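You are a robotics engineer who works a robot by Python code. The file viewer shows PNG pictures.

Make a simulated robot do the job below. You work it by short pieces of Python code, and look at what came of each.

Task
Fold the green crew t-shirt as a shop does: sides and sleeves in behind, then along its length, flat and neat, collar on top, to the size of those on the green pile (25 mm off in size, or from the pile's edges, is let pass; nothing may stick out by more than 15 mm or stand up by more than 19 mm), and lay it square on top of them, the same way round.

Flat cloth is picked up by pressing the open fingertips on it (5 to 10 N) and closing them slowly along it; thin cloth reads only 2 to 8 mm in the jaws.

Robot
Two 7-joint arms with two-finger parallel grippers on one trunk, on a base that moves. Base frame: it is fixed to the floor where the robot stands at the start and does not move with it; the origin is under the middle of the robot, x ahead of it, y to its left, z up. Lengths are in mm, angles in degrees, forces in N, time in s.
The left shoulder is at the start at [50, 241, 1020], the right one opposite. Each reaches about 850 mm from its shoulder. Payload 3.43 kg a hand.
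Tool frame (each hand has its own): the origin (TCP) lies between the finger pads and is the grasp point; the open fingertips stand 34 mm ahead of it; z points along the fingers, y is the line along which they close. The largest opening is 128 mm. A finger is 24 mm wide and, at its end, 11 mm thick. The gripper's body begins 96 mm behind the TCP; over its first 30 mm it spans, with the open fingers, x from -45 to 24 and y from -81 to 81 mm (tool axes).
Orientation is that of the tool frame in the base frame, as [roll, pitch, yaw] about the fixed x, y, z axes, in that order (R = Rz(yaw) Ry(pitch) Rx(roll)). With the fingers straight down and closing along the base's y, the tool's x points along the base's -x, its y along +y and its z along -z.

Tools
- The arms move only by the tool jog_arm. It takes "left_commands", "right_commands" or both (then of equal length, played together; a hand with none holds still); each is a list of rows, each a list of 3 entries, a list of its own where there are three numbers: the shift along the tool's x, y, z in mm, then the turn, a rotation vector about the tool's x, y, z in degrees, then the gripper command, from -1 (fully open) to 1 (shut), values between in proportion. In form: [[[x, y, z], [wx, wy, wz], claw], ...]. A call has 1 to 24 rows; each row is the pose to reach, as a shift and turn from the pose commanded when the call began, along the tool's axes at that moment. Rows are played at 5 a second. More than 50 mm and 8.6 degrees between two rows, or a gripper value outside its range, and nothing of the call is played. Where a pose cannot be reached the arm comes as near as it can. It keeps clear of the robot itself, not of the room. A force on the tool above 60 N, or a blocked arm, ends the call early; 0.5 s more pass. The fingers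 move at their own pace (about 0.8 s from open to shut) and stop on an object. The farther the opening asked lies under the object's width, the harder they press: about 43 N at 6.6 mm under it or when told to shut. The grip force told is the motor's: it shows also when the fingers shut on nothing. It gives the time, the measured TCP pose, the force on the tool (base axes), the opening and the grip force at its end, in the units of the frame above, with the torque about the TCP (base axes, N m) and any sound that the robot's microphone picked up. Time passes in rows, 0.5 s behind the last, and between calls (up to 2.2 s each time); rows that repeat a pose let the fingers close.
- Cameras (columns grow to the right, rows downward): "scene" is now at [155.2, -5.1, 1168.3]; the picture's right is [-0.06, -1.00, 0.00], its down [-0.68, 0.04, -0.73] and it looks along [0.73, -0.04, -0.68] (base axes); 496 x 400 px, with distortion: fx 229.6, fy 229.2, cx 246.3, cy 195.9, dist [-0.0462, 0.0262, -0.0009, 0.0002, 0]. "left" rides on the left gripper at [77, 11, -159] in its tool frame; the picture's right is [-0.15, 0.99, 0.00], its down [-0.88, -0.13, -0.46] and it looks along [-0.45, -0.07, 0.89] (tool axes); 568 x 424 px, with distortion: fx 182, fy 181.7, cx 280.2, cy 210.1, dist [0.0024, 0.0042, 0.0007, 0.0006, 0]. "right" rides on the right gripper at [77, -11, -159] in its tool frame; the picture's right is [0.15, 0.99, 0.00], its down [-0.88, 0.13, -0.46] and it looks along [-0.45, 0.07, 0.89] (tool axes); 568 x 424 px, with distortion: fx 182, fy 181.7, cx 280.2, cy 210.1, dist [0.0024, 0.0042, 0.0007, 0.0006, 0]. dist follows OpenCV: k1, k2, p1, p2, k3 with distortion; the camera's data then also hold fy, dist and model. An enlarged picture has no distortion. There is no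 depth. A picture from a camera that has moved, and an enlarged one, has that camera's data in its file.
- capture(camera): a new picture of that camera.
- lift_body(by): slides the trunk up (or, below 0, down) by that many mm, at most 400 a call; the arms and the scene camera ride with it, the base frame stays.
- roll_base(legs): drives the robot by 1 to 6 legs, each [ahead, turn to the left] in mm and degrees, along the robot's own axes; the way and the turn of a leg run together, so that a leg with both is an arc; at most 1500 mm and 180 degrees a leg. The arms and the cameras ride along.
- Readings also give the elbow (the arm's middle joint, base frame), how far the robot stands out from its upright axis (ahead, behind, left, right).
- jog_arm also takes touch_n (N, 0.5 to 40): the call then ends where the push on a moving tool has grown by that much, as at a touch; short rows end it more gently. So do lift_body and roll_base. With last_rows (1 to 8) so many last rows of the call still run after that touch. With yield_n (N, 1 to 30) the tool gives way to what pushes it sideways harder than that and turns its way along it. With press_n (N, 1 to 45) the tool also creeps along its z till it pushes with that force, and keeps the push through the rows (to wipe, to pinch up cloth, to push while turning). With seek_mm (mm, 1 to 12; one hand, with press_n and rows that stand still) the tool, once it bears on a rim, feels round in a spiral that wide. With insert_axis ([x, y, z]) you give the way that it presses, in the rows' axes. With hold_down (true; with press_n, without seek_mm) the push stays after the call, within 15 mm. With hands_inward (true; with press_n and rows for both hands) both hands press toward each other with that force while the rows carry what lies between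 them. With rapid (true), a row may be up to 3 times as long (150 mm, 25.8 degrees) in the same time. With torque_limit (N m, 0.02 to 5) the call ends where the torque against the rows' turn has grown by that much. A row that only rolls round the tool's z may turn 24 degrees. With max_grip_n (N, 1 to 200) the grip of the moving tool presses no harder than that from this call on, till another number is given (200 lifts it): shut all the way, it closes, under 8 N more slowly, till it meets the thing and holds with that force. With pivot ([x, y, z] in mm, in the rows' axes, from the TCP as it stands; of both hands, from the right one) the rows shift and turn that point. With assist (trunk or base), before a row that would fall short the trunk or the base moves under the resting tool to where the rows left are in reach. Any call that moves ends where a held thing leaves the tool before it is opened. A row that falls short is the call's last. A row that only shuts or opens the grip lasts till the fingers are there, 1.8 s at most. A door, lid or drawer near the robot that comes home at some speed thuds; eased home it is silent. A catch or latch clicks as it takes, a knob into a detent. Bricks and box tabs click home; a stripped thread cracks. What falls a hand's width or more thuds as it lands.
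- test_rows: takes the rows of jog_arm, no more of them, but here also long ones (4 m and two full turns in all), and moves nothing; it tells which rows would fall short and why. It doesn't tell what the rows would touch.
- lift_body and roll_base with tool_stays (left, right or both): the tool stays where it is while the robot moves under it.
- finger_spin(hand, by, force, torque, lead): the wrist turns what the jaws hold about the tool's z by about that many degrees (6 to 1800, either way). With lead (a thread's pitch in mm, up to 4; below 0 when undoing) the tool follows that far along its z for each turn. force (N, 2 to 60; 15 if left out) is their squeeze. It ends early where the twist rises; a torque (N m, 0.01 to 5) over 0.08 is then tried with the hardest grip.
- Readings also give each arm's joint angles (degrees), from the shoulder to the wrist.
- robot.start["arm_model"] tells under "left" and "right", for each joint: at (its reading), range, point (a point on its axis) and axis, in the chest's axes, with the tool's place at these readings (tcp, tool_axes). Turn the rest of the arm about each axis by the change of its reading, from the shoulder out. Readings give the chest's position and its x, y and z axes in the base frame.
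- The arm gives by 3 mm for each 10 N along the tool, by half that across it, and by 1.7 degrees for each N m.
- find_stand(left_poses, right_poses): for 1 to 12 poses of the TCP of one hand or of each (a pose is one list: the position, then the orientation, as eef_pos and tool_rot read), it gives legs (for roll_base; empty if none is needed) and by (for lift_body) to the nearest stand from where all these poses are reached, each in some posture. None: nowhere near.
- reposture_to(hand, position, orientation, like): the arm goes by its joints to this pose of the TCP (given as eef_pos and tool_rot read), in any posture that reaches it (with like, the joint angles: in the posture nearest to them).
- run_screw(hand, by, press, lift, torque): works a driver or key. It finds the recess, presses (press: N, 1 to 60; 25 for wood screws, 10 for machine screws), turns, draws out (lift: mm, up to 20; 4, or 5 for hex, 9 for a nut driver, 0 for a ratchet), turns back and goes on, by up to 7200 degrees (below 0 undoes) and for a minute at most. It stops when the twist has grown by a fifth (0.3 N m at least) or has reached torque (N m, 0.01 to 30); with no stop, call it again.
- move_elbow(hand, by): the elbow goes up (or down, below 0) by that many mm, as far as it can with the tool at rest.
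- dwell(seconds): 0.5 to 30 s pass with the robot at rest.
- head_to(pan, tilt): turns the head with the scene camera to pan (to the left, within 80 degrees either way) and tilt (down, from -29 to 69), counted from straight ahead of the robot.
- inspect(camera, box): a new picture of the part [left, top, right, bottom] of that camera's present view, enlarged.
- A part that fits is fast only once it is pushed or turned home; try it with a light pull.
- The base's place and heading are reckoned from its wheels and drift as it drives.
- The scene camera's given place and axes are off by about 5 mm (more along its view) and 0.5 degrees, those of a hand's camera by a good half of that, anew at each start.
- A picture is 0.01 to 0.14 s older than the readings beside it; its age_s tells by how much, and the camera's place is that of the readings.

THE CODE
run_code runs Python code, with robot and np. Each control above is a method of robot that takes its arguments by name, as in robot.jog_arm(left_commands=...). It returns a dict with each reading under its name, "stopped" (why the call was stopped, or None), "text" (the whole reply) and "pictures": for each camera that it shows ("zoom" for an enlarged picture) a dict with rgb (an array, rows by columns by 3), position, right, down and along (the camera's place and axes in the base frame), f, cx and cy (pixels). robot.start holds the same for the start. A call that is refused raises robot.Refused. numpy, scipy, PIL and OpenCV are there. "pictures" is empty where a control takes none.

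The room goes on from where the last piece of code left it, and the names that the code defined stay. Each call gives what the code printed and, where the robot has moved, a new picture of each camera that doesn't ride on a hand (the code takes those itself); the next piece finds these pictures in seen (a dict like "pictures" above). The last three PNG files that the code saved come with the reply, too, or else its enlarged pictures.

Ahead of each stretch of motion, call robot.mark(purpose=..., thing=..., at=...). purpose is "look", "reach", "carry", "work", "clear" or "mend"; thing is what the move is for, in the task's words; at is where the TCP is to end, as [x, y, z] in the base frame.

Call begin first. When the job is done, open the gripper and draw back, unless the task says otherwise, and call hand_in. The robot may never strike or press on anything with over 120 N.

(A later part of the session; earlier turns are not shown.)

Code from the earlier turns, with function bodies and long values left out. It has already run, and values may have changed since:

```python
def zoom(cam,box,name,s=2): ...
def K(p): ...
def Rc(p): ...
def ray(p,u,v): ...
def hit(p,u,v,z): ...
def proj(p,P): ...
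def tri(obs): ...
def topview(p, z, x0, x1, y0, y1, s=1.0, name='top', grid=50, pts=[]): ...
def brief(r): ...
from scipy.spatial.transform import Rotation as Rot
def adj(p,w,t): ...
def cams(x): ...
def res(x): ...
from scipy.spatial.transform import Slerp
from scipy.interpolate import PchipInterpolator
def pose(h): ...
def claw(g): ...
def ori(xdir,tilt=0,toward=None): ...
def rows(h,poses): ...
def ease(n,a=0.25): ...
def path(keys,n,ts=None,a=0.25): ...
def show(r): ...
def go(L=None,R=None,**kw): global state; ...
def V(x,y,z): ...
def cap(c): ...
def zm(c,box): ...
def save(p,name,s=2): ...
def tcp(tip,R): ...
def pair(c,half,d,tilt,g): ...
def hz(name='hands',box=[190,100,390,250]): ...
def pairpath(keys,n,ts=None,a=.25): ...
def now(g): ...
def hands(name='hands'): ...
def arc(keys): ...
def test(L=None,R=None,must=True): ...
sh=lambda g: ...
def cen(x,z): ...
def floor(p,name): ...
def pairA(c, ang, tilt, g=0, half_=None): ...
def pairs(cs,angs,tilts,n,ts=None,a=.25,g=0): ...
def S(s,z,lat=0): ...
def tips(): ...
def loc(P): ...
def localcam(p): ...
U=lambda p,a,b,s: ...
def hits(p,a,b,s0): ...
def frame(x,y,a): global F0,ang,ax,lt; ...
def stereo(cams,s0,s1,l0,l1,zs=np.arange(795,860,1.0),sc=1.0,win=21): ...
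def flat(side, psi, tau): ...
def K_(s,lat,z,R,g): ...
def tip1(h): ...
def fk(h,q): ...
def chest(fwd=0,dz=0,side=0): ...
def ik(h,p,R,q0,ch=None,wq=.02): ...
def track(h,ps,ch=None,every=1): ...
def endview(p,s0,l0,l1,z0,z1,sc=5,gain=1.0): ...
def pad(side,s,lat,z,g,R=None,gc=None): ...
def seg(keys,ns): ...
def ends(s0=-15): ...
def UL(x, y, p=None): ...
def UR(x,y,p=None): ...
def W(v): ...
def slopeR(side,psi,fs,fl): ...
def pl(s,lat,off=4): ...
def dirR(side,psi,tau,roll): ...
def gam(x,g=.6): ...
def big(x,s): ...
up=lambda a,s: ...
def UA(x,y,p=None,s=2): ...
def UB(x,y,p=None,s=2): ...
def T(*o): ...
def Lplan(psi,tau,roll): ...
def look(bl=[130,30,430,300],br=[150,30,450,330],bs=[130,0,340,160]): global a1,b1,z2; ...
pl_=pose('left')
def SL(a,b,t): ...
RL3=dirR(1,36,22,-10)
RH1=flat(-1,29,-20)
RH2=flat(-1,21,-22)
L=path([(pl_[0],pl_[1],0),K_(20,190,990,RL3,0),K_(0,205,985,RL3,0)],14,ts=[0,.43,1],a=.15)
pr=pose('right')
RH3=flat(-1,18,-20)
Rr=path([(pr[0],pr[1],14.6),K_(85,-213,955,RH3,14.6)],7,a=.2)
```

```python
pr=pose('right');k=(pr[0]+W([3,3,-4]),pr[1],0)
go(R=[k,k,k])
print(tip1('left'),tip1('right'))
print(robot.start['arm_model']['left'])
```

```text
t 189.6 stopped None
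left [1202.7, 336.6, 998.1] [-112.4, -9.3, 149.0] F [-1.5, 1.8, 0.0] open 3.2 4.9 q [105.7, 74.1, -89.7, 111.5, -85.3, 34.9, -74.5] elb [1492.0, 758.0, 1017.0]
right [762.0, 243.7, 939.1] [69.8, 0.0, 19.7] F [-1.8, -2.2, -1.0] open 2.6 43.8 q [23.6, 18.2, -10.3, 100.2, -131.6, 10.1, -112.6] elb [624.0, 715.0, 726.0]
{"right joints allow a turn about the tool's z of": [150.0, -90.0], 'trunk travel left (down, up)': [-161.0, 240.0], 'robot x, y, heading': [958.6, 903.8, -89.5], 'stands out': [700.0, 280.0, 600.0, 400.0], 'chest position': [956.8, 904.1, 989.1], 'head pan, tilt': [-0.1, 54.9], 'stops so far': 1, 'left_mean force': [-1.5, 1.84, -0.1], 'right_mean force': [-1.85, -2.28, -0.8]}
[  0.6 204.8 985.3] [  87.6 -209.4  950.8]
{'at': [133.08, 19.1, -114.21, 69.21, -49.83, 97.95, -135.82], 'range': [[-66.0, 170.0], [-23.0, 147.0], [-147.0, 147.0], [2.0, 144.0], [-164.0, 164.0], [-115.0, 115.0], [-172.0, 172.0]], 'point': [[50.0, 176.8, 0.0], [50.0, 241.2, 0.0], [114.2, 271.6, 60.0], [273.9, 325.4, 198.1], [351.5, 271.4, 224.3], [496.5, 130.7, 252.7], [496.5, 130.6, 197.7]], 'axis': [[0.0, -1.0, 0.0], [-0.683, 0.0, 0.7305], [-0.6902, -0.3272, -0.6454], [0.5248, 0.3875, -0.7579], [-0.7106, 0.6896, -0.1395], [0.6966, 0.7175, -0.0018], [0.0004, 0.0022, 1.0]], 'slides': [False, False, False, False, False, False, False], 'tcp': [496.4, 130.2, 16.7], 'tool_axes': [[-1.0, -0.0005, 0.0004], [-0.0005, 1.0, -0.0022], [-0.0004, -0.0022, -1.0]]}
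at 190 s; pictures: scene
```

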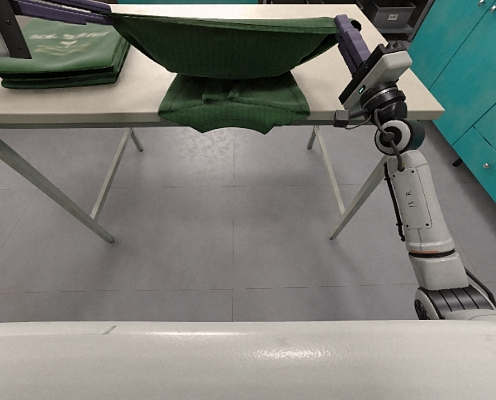

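```python
pl_=pose('left');pr=pose('right');c0=6
RL4=flat(1,14,50);RR4=flat(-1,14,50)
L=path([(pl_[0],pl_[1],0),K_(90,c0+212,1020,RL4,0)],12,a=.2)
Rr=path([(pr[0],pr[1],0),K_(90,c0-182,1020,RR4,0)],12,a=.2)
test(L,Rr,must=False);track('right',Rr,every=3);track('left',L,every=3)
```

```text
every row is in reach
3 [  29.    4.    2.  108. -149.   44. -108.] 0.0 [ 220. -261. -259.]
6 [  52.   25.  -20.  105. -150.   69.  -74.] 0.0 [ 285. -364. -161.]
9 [  82.   30.  -44.   88. -128.   84.  -64.] 0.0 [ 324. -385.  -22.]
12 [ 102.   25.  -61.   67. -111.   89.  -67.] 0.0 [ 330. -357.   67.]
3 [108.  68. -88. 106. -88.  45. -69.] 0.0 [178. 521.  43.]
6 [112.  58. -88.  95. -89.  57. -67.] 0.0 [218. 493.  70.]
9 [115.  47. -89.  82. -89.  68. -67.] 0.0 [255. 452.  98.]
12 [117.  38. -90.  70. -89.  75. -70.] 0.0 [278. 417. 117.]
at 190 s; pictures: scene
```

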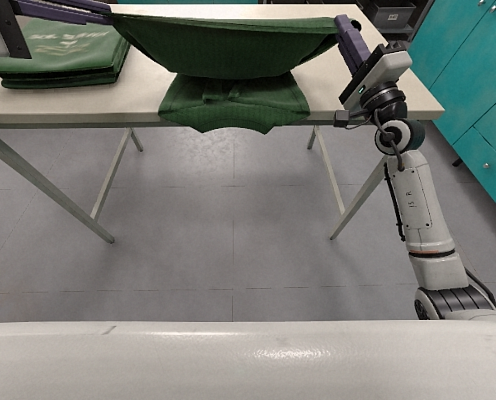

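```python
robot.mark(purpose='mend',thing='hem half of the green t-shirt',at=[float(v) for v in S(600,815,6)])
go(L,Rr)
a1,b1=hands();z2=zm('scene',[100,0,380,160]);big(gam(z2['rgb'],.7),3).save('z0.png')
```

```text
t 192.8 stopped None
left [1204.8, 243.3, 1046.0] [-139.8, 0.2, 167.1] F [0.5, 2.2, -0.1] open 3.2 4.3 q [118.9, 38.4, -93.4, 70.2, -87.1, 73.4, -69.8] elb [1377.0, 634.0, 1112.0]
right [799.7, 233.0, 1045.4] [140.1, -0.1, 15.2] F [0.3, -0.5, 0.4] open 2.6 43.4 q [88.2, 12.6, -29.2, 67.0, -139.8, 103.5, -77.3] elb [660.0, 547.0, 998.0]
{"left joints allow a turn about the tool's z of": [100.0, -240.0], "right joints allow a turn about the tool's z of": [260.0, -100.0], 'trunk travel left (down, up)': [-161.0, 240.0], 'robot x, y, heading': [958.6, 903.8, -89.5], 'stands out': [700.0, 280.0, 480.0, 370.0], 'chest position': [956.7, 904.0, 990.0], 'head pan, tilt': [-0.1, 54.9], 'stops so far': 1}
at 193 s; pictures: scene, hands.png, z0.png
```

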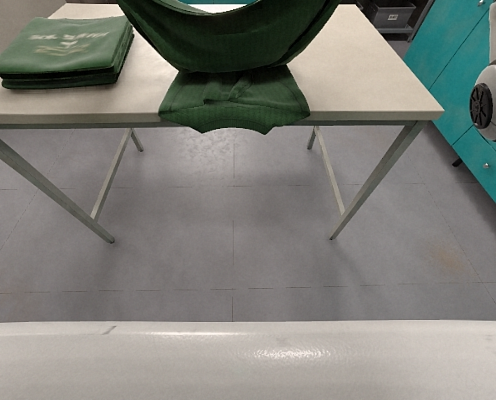

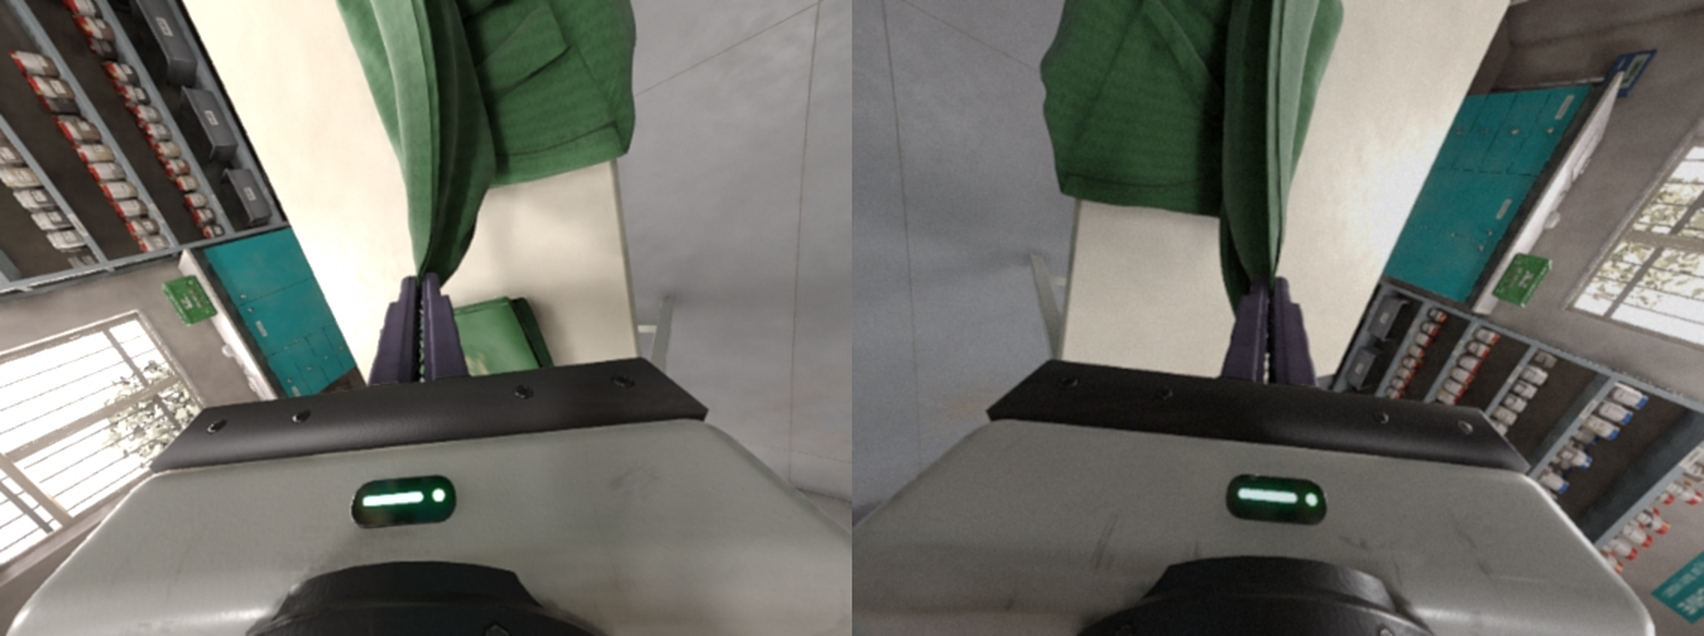

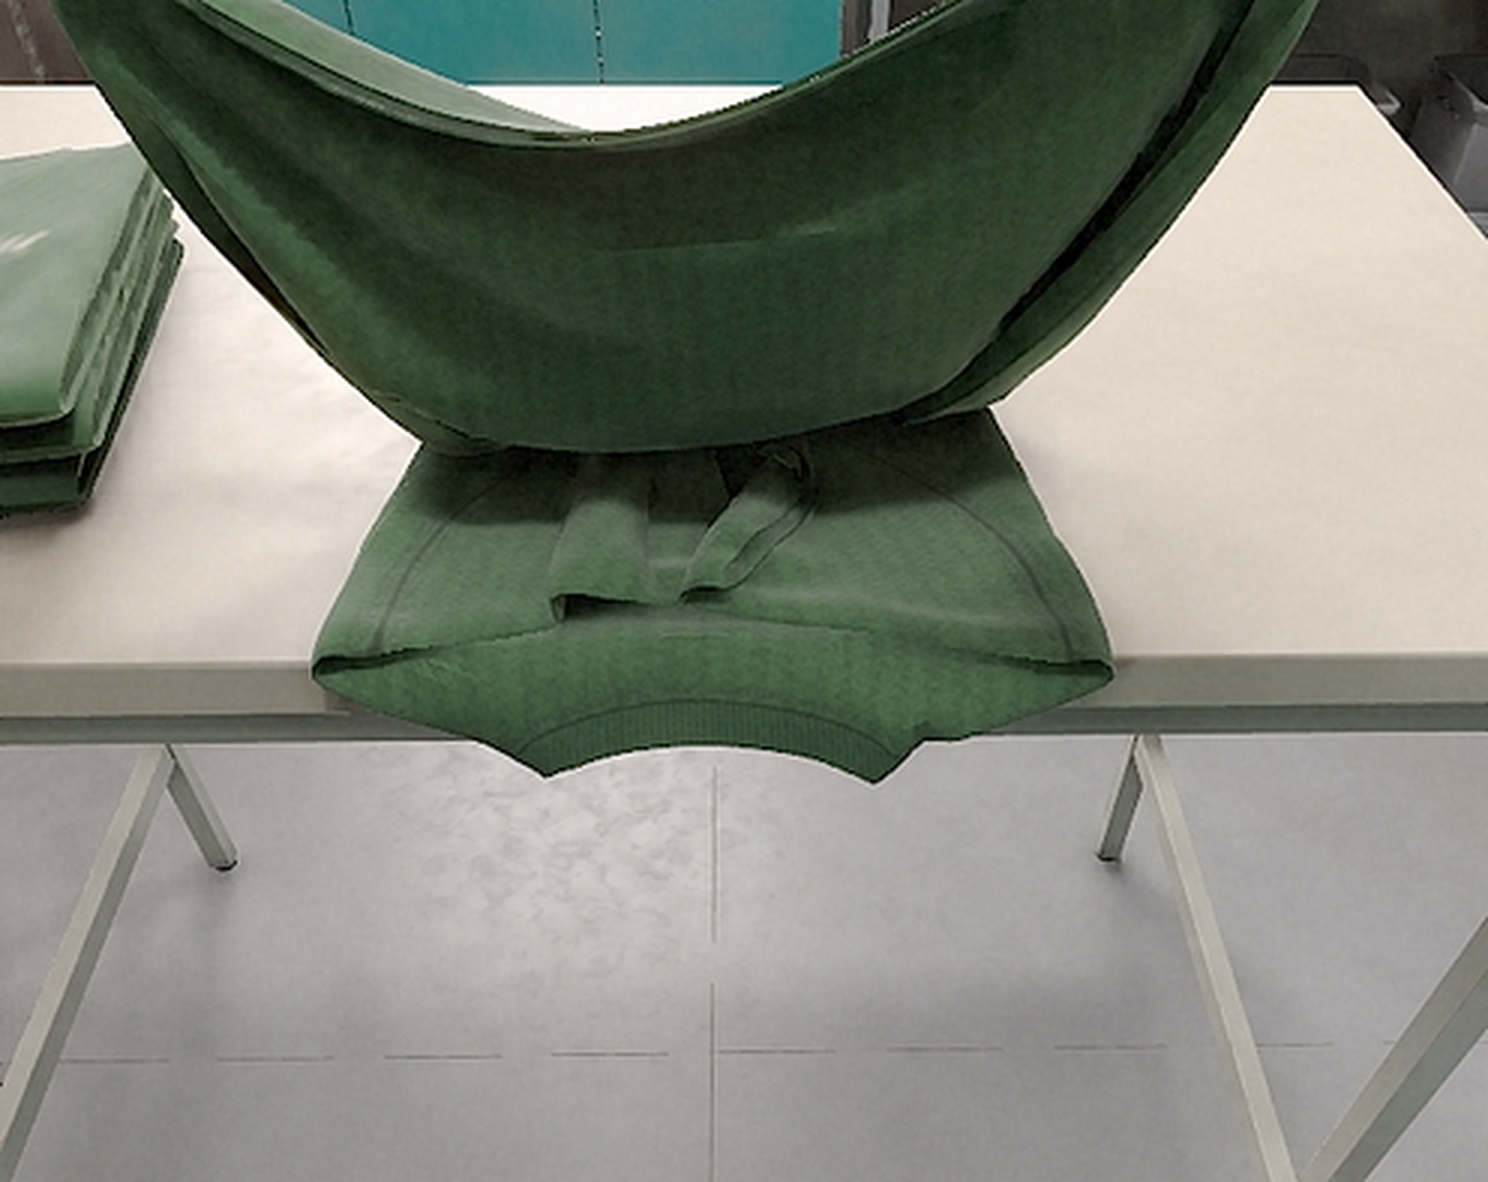

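```python
r=robot.roll_base(legs=[[385,1.0]]);state=dict(r);show(r)
print(tip1('left'),tip1('right'))
a1,b1=hands();z2=zm('scene',[60,0,440,300]);big(gam(z2['rgb'],.7),3).save('z0.png')
```

```text
t 196.2 stopped None
left [1226.6, -131.2, 1045.9] [-139.7, 0.3, 168.4] F [-1.2, 2.8, -0.3] open 3.2 4.9 q [118.9, 38.5, -93.4, 70.3, -87.2, 73.3, -69.7] elb [1390.0, 263.0, 1112.0]
right [822.4, -151.1, 1045.9] [140.0, 0.0, 16.5] F [1.1, -1.6, 0.1] open 2.6 43.3 q [88.2, 12.5, -29.2, 67.0, -139.9, 103.4, -77.3] elb [676.0, 160.0, 998.0]
{'trunk travel left (down, up)': [-161.0, 240.0], 'robot x, y, heading': [967.3, 522.9, -88.0], 'stands out': [700.0, 280.0, 480.0, 370.0], 'chest position': [963.8, 523.7, 990.1], 'head pan, tilt': [-0.1, 54.9], 'stops so far': 1}
[ 464.9  231.  1020. ] [ 474.6 -163.  1019.9]
at 197 s; pictures: scene, hands.png, z0.png
```

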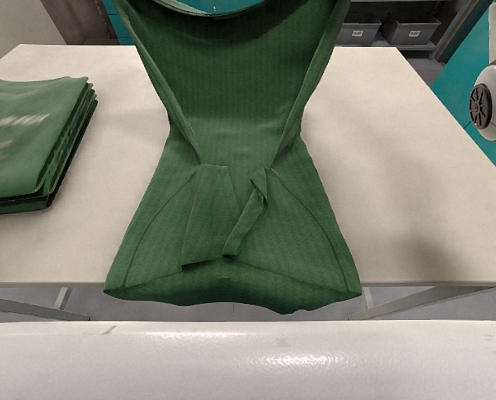

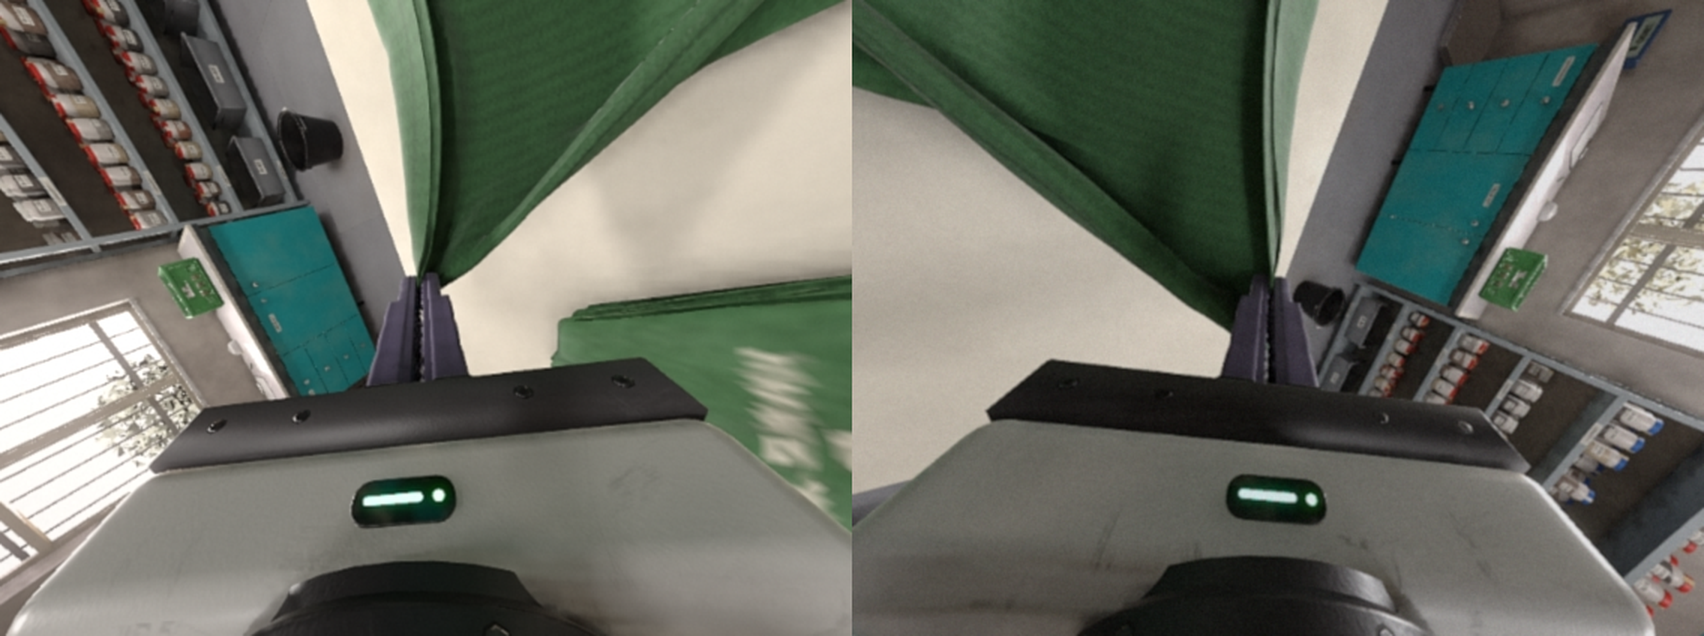

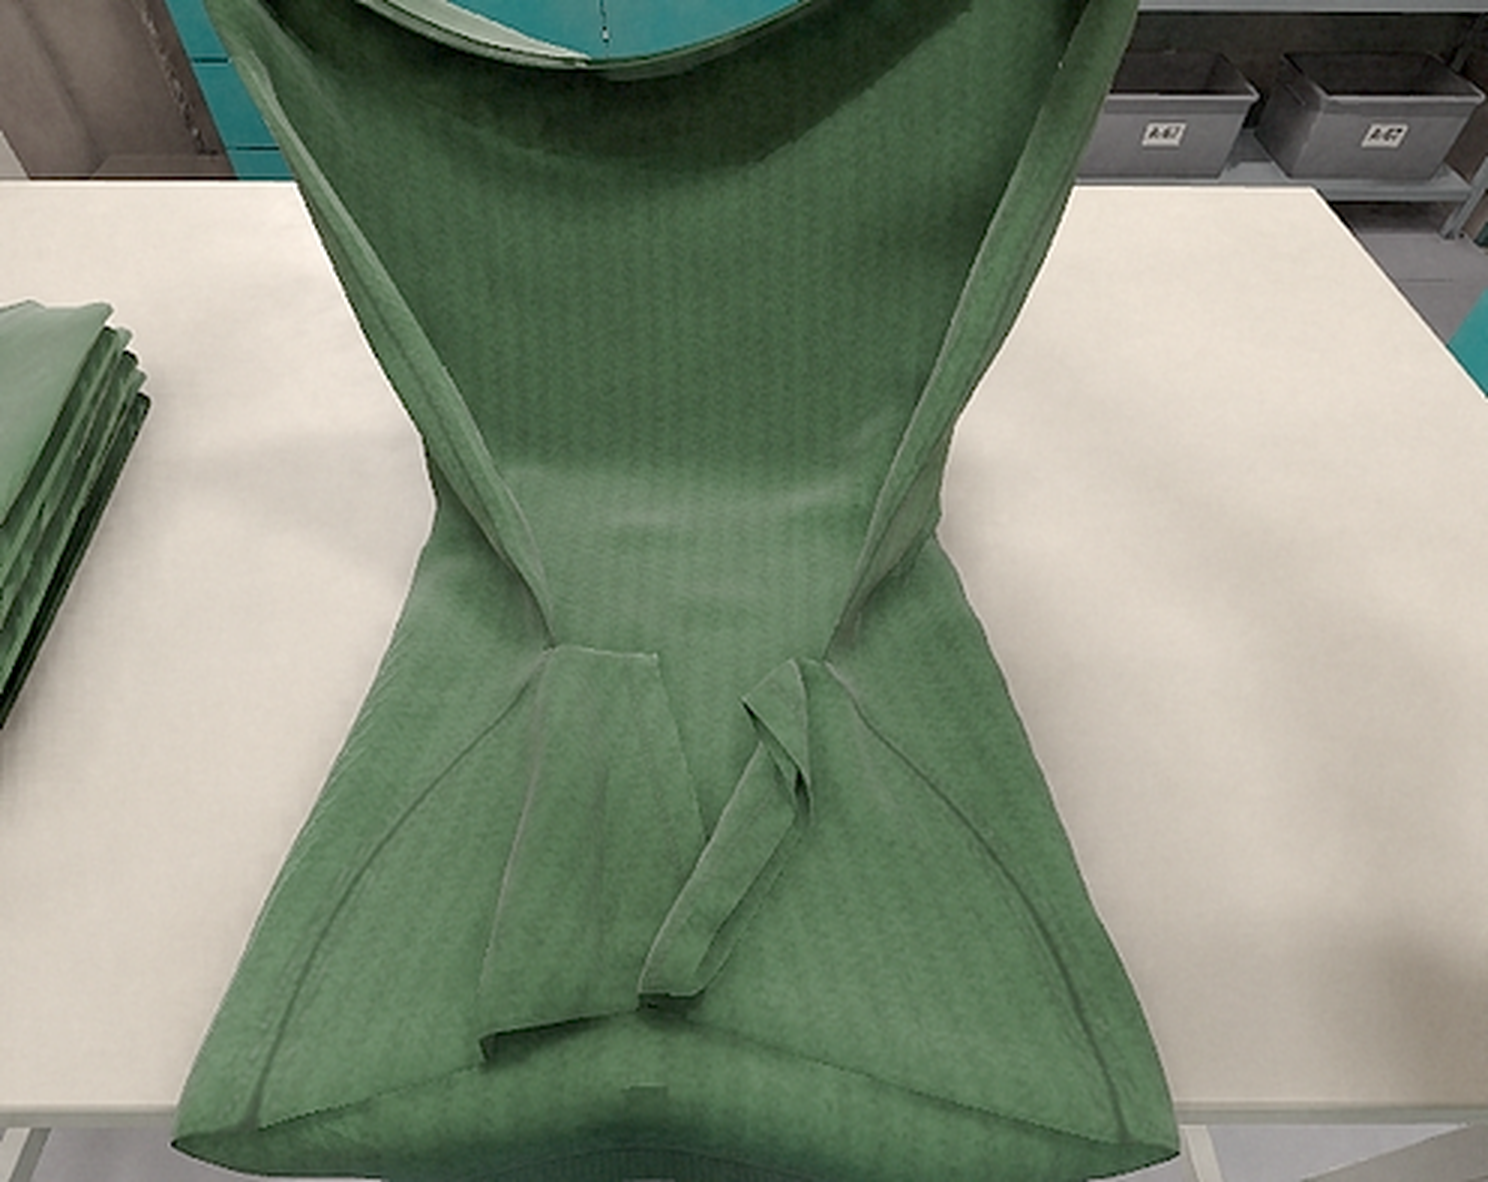

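```python
z3=zm('scene',[90,100,380,330])
topview(localcam(z3),804,-60,380,-230,230,2.6,'top')
print(loc(z3['position']))
for n,(x,y) in dict(Larm=(552,648),Rarm=(826,662),Lcuff=(657,655),Lsh=(172,1142),Rsh=(1180,1152),Lseam=(257,1126),Rseam=(1120,1140),pleat=(483,1042),Rtip=(640,995),Lw=(436,505),Rw=(938,520)).items():
    print(n,loc(hit(*U(z2,x,y,3),806)).round())
print([loc(hit(*U(z2,x,y,3),799)).round() for x,y in[(50,1108),(1400,1103),(100,182),(1310,187)]])
```

```text
[ -75.6  -10.9 1125.7]
Larm [212.  74. 806.]
Rarm [204. -58. 806.]
Lcuff [208.  24. 806.]
Lsh [-13. 177. 806.]
Rsh [ -14. -166.  806.]
Lseam [ -8. 150. 806.]
Rseam [ -11. -146.  806.]
pleat [ 22.  77. 806.]
Rtip [ 39.  21. 806.]
Lw [316. 150. 806.]
Rw [ 307. -124.  806.]
[array([ -1., 228., 799.]), array([   4., -253.,  799.]), array([719., 502., 799.]), array([ 729., -486.,  799.])]
at 197 s; pictures: top.png
```

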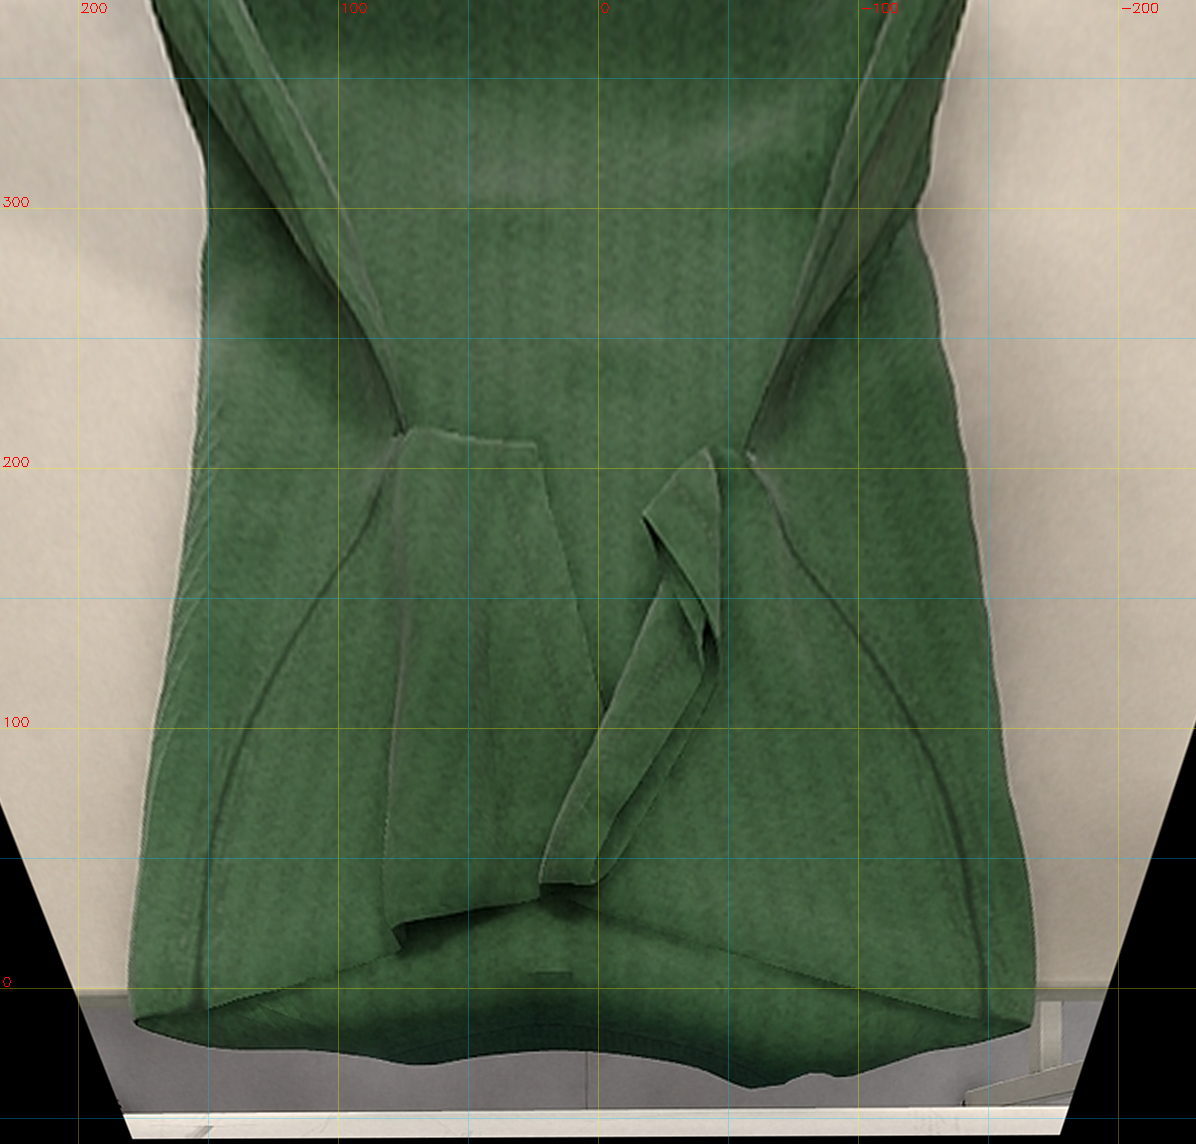

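```python
pl_=pose('left');pr=pose('right');c0=12
def KL(s,lat,z,psi,tau,roll,g=0): return K_(s,lat,z,dirR(1,psi,tau,-roll),g)
def KR(s,lat,z,psi,tau,roll,g=0): return K_(s,lat,z,dirR(-1,psi,tau,roll),g)
def kpath(K,keys,n,ts=None,a=.2):
    ts=np.linspace(0,1,len(keys)) if ts is None else ts
    f=PchipInterpolator(ts,np.array(keys,float));return [K(*f(t)) for t in ease(n,a)]
LA=kpath(KL,[(465,231,1020,14,50,0),(535,240,940,8,46,0),(572,212,872,8,42,10)],9,[0,.55,1])
RA=kpath(KR,[(475,-163,1020,14,50,0),(540,-180,940,10,46,0),(577,-168,866,10,42,10)],9,[0,.55,1])
LB=kpath(KL,[(572,212,872,8,42,10),(582,150,882,10,42,90),(598,60,815,14,41,180)],22)
RB=kpath(KR,[(577,-168,866,10,42,10),(590,-122,858,11,41,90),(602,-66,813,14,40,180)],22)
test(LA+LB[1::2],RA+RB[1::2],must=False);track('right',RA+RB,every=4);track('left',LA+LB,every=4)
```

```text
right hand would fall short: row 20 (row 20: joint 7 at its end (1 is at the shoulder); short by 2.0 mm and 64.0 degrees; another posture of the arm reaches the last pose; with assist the robot looks for a place from which the rows are in reach)
4 [  93.   24.  -60.   63. -121.   79.  -66.] 0.0 [ 340. -350.   25.]
8 [  89.   23.  -72.   59. -121.   61.  -54.] 0.0 [ 342. -347.   -2.]
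12 [  91.   23.  -79.   58. -118.   57.  -39.] 0.0 [ 343. -343.    7.]
16 [  92.   20.  -82.   55. -117.   55.   -5.] 0.0 [ 348. -328.   11.]
20 [  92.   17.  -84.   52. -116.   53.   32.] 0.0 [ 352. -311.   12.]
24 [  91.   13.  -85.   49. -116.   50.   70.] 0.0 [ 356. -292.    8.]
28 [  89.    9.  -87.   44. -116.   46.  107.] 0.0 [ 359. -271.   -2.]
31 [  89.    8.  -88.   42. -115.   45.  121.] 0.0 [ 360. -263.   -5.]
4 [110.  35. -94.  65. -95.  64. -66.] 0.0 [299. 404.  89.]
8 [ 100.   31.  -94.   61. -104.   51.  -53.] 0.0 [322. 384.  45.]
12 [  98.   30.  -92.   60. -106.   51.  -40.] 0.0 [327. 377.  39.]
16 [  97.   26.  -90.   58. -108.   53.   -7.] 0.0 [335. 360.  37.]
20 [  96.   22.  -88.   55. -109.   53.   29.] 0.0 [343. 338.  34.]
24 [  94.   17.  -87.   51. -110.   52.   67.] 0.0 [351. 313.  25.]
28 [  91.   11.  -87.   46. -113.   48.  105.] 0.0 [358. 282.   5.]
31 [  90.    9.  -88.   43. -113.   46.  118.] 0.0 [359. 269.  -2.]
at 197 s; pictures: scene
```

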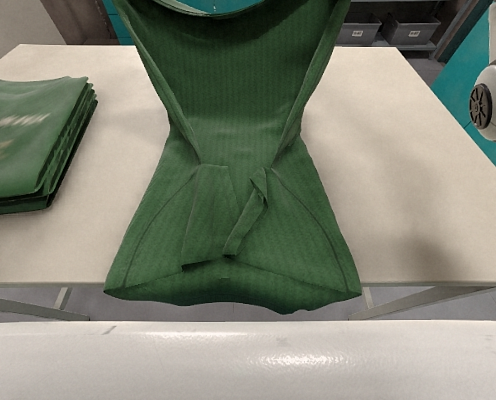

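```python
LA=kpath(KL,[(465,231,1020,14,50,0),(535,240,940,8,48,0),(572,214,872,8,46,10)],9,[0,.55,1])
RA=kpath(KR,[(475,-163,1020,14,50,0),(540,-180,940,10,48,0),(577,-170,866,10,46,10)],9,[0,.55,1])
test(LA,RA);go(LA,RA)
a1,b1=hands();z3=zm('scene',[90,20,380,330]);topview(localcam(z3),803,-60,700,-280,300,1.6,'top');z2=zm('scene',[130,30,350,180]);big(gam(z2['rgb'],.7),3).save('z0.png')
```

```text
every row is in reach
t 199.2 stopped None
left [1210.6, -237.0, 896.3] [-136.5, -7.1, -179.3] F [0.7, 2.7, -0.3] open 3.2 4.7 q [101.0, 27.3, -97.6, 54.6, -96.8, 52.3, -56.1] elb [1339.0, 205.0, 1044.0]
right [818.9, -252.2, 890.4] [136.6, -7.0, 4.4] F [0.3, -0.3, 1.2] open 2.6 43.4 q [77.6, 12.5, -40.2, 52.2, -142.3, 73.2, -66.8] elb [679.0, 163.0, 941.0]
{"left joints allow a turn about the tool's z of": [110.0, -230.0], "right joints allow a turn about the tool's z of": [250.0, -110.0], 'trunk travel left (down, up)': [-161.0, 240.0], 'robot x, y, heading': [967.3, 522.5, -88.0], 'stands out': [800.0, 280.0, 430.0, 370.0], 'chest position': [963.8, 523.3, 992.0], 'head pan, tilt': [-0.1, 54.9], 'stops so far': 1}
at 200 s; pictures: scene, hands.png, top.png, z0.png
```

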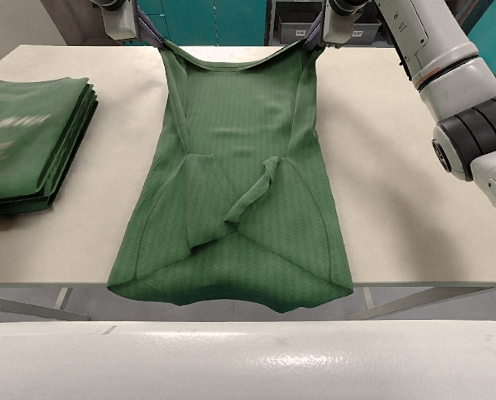

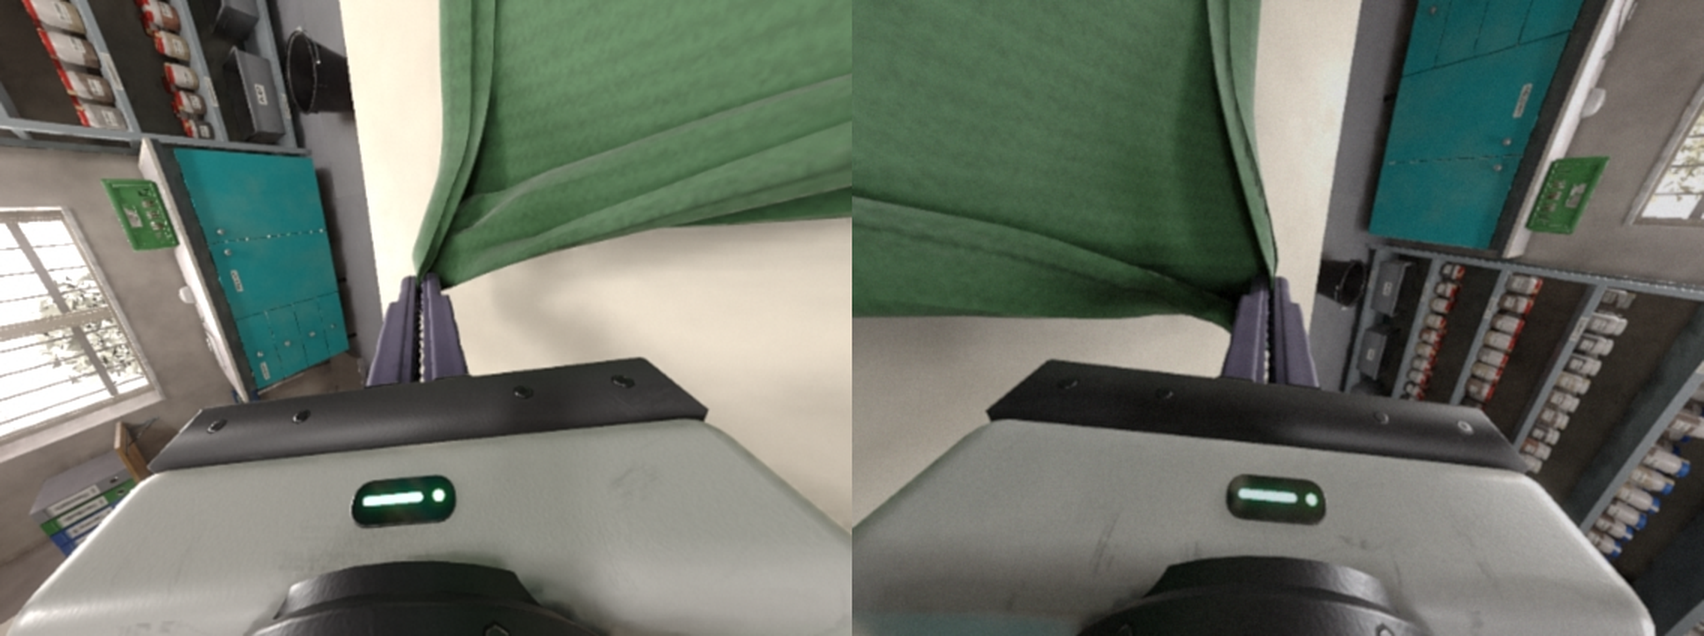

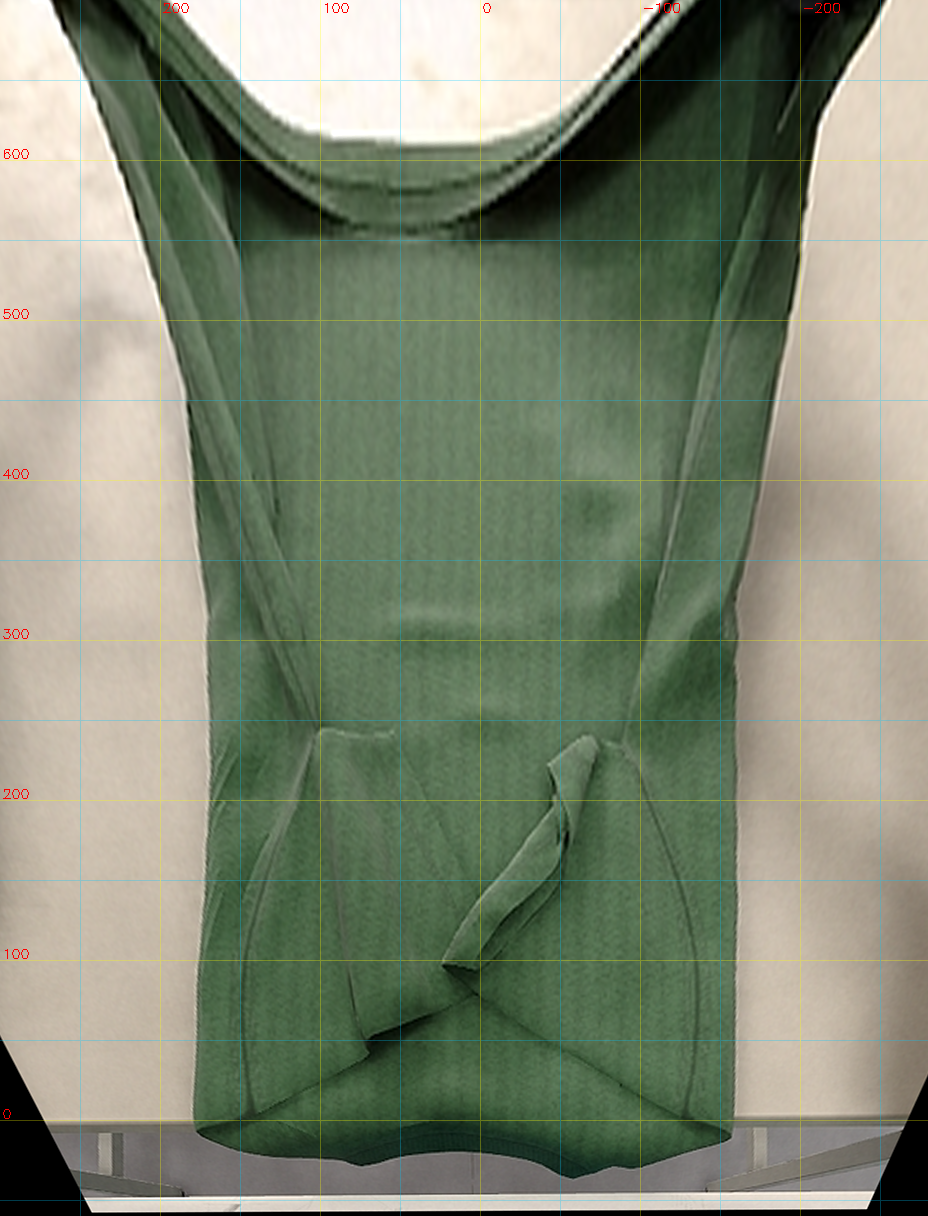

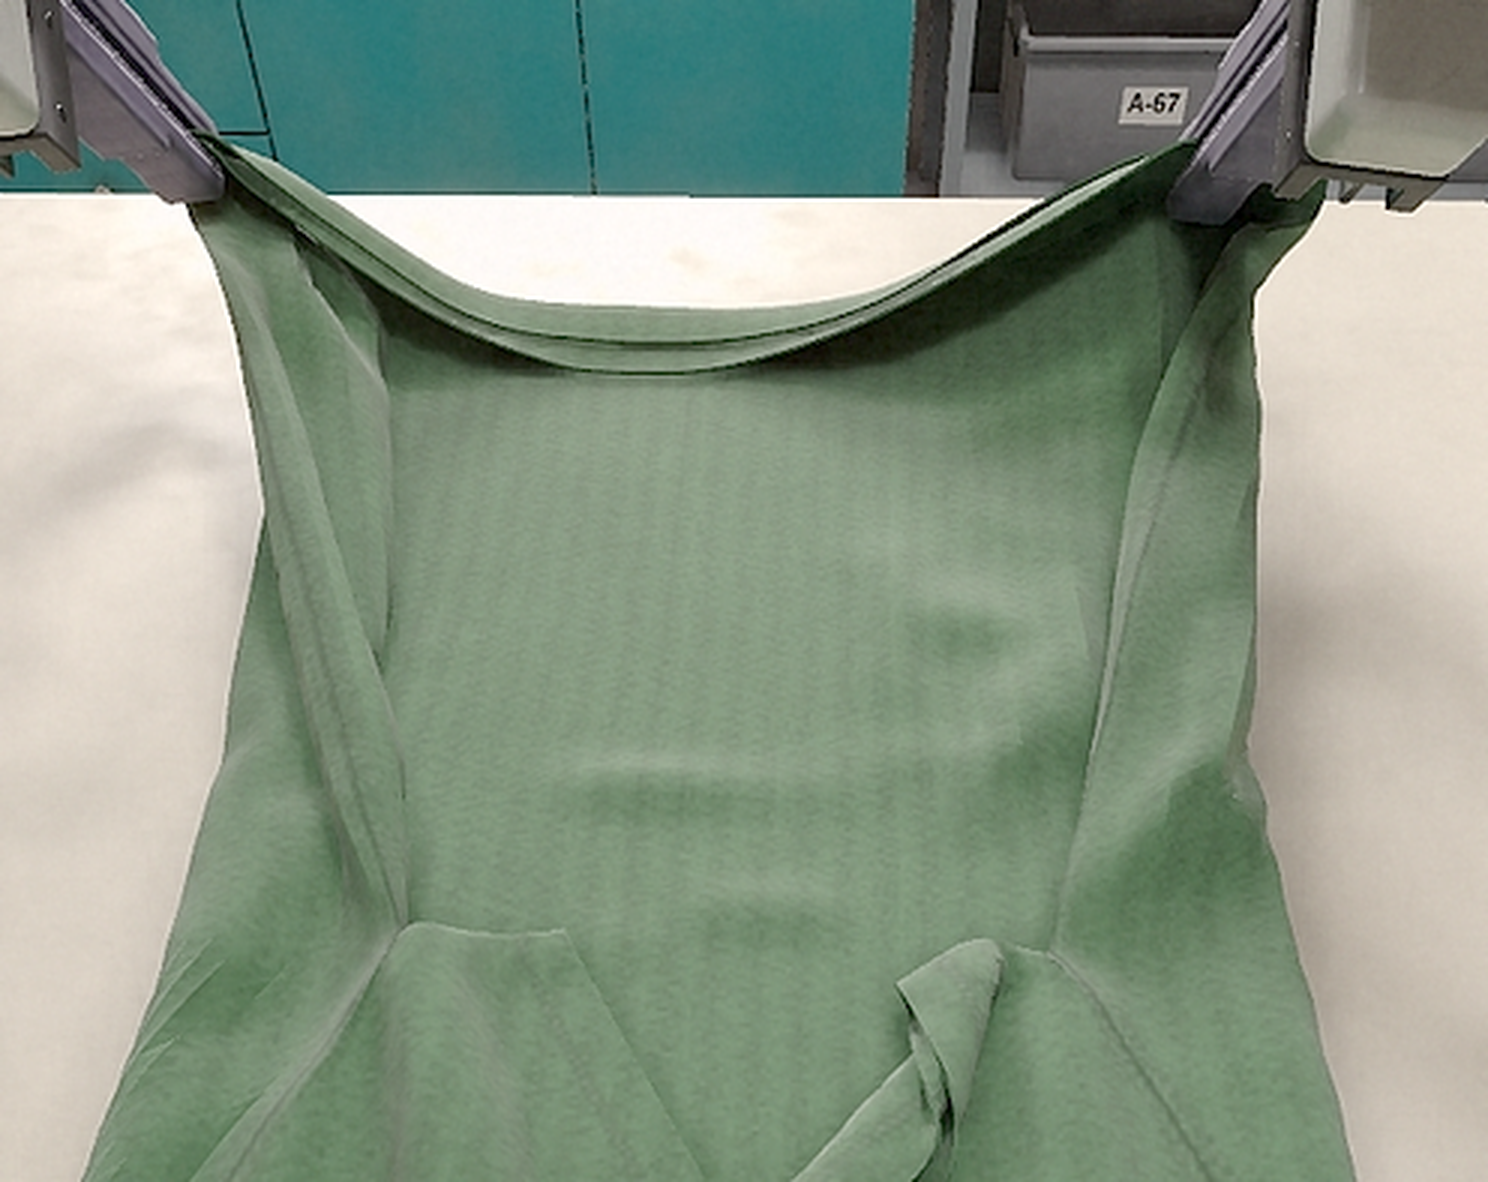

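```python
kl=[(572,214,872,8,46,10),(580,175,880,9,46,55),(584,138,884,10,46,98),(588,88,848,12,45,148),(590,50,817,14,45,180)]
kr=[(577,-170,866,10,46,10),(582,-150,860,10,46,55),(585,-124,856,11,45,98),(588,-92,836,12,45,148),(590,-67,816,14,45,180)]
LB=kpath(KL,kl,23,[0,.27,.52,.81,1],a=.1);RB=kpath(KR,kr,23,[0,.27,.52,.81,1],a=.1)
print(max(np.degrees((a[1].inv()*b[1]).magnitude()) for a,b in zip(LB,LB[1:])))
test(LB,RB)
robot.mark(purpose='work',thing='hem flaps of the green t-shirt',at=[float(v) for v in LB[-1][0]])
go(LB,RB)
def over(box=[130,30,350,180]):
    global a1,b1,z2,z3
    a1,b1=hands();z3=zm('scene',[90,20,380,330]);topview(localcam(z3),803,-60,700,-280,300,1.6,'top');z2=zm('scene',box);big(gam(z2['rgb'],.7),3).save('z0.png')
over()
```

```text
7.895354192844426
every row is in reach
t 205.0 stopped None
left [1049.8, -258.1, 841.3] [134.7, -0.2, -12.7] F [-0.1, 2.9, 1.2] open 3.2 4.3 q [92.1, 5.8, -91.2, 39.4, -106.1, 48.8, 115.9] elb [1227.0, 171.0, 1001.0]
right [922.2, -261.7, 840.0] [-135.0, 0.0, -164.7] F [-0.2, -0.8, 0.9] open 2.6 42.6 q [78.4, 0.9, -48.0, 39.5, -142.8, 61.7, 106.4] elb [744.0, 160.0, 941.0]
{"left joints allow a turn about the tool's z of": [280.0, -60.0], "right joints allow a turn about the tool's z of": [70.0, -290.0], 'trunk travel left (down, up)': [-161.0, 240.0], 'robot x, y, heading': [967.3, 522.5, -88.0], 'stands out': [820.0, 280.0, 320.0, 300.0], 'chest position': [963.9, 523.4, 990.2], 'head pan, tilt': [-0.1, 54.9], 'stops so far': 1}
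at 205 s; pictures: scene, hands.png, top.png, z0.png
```

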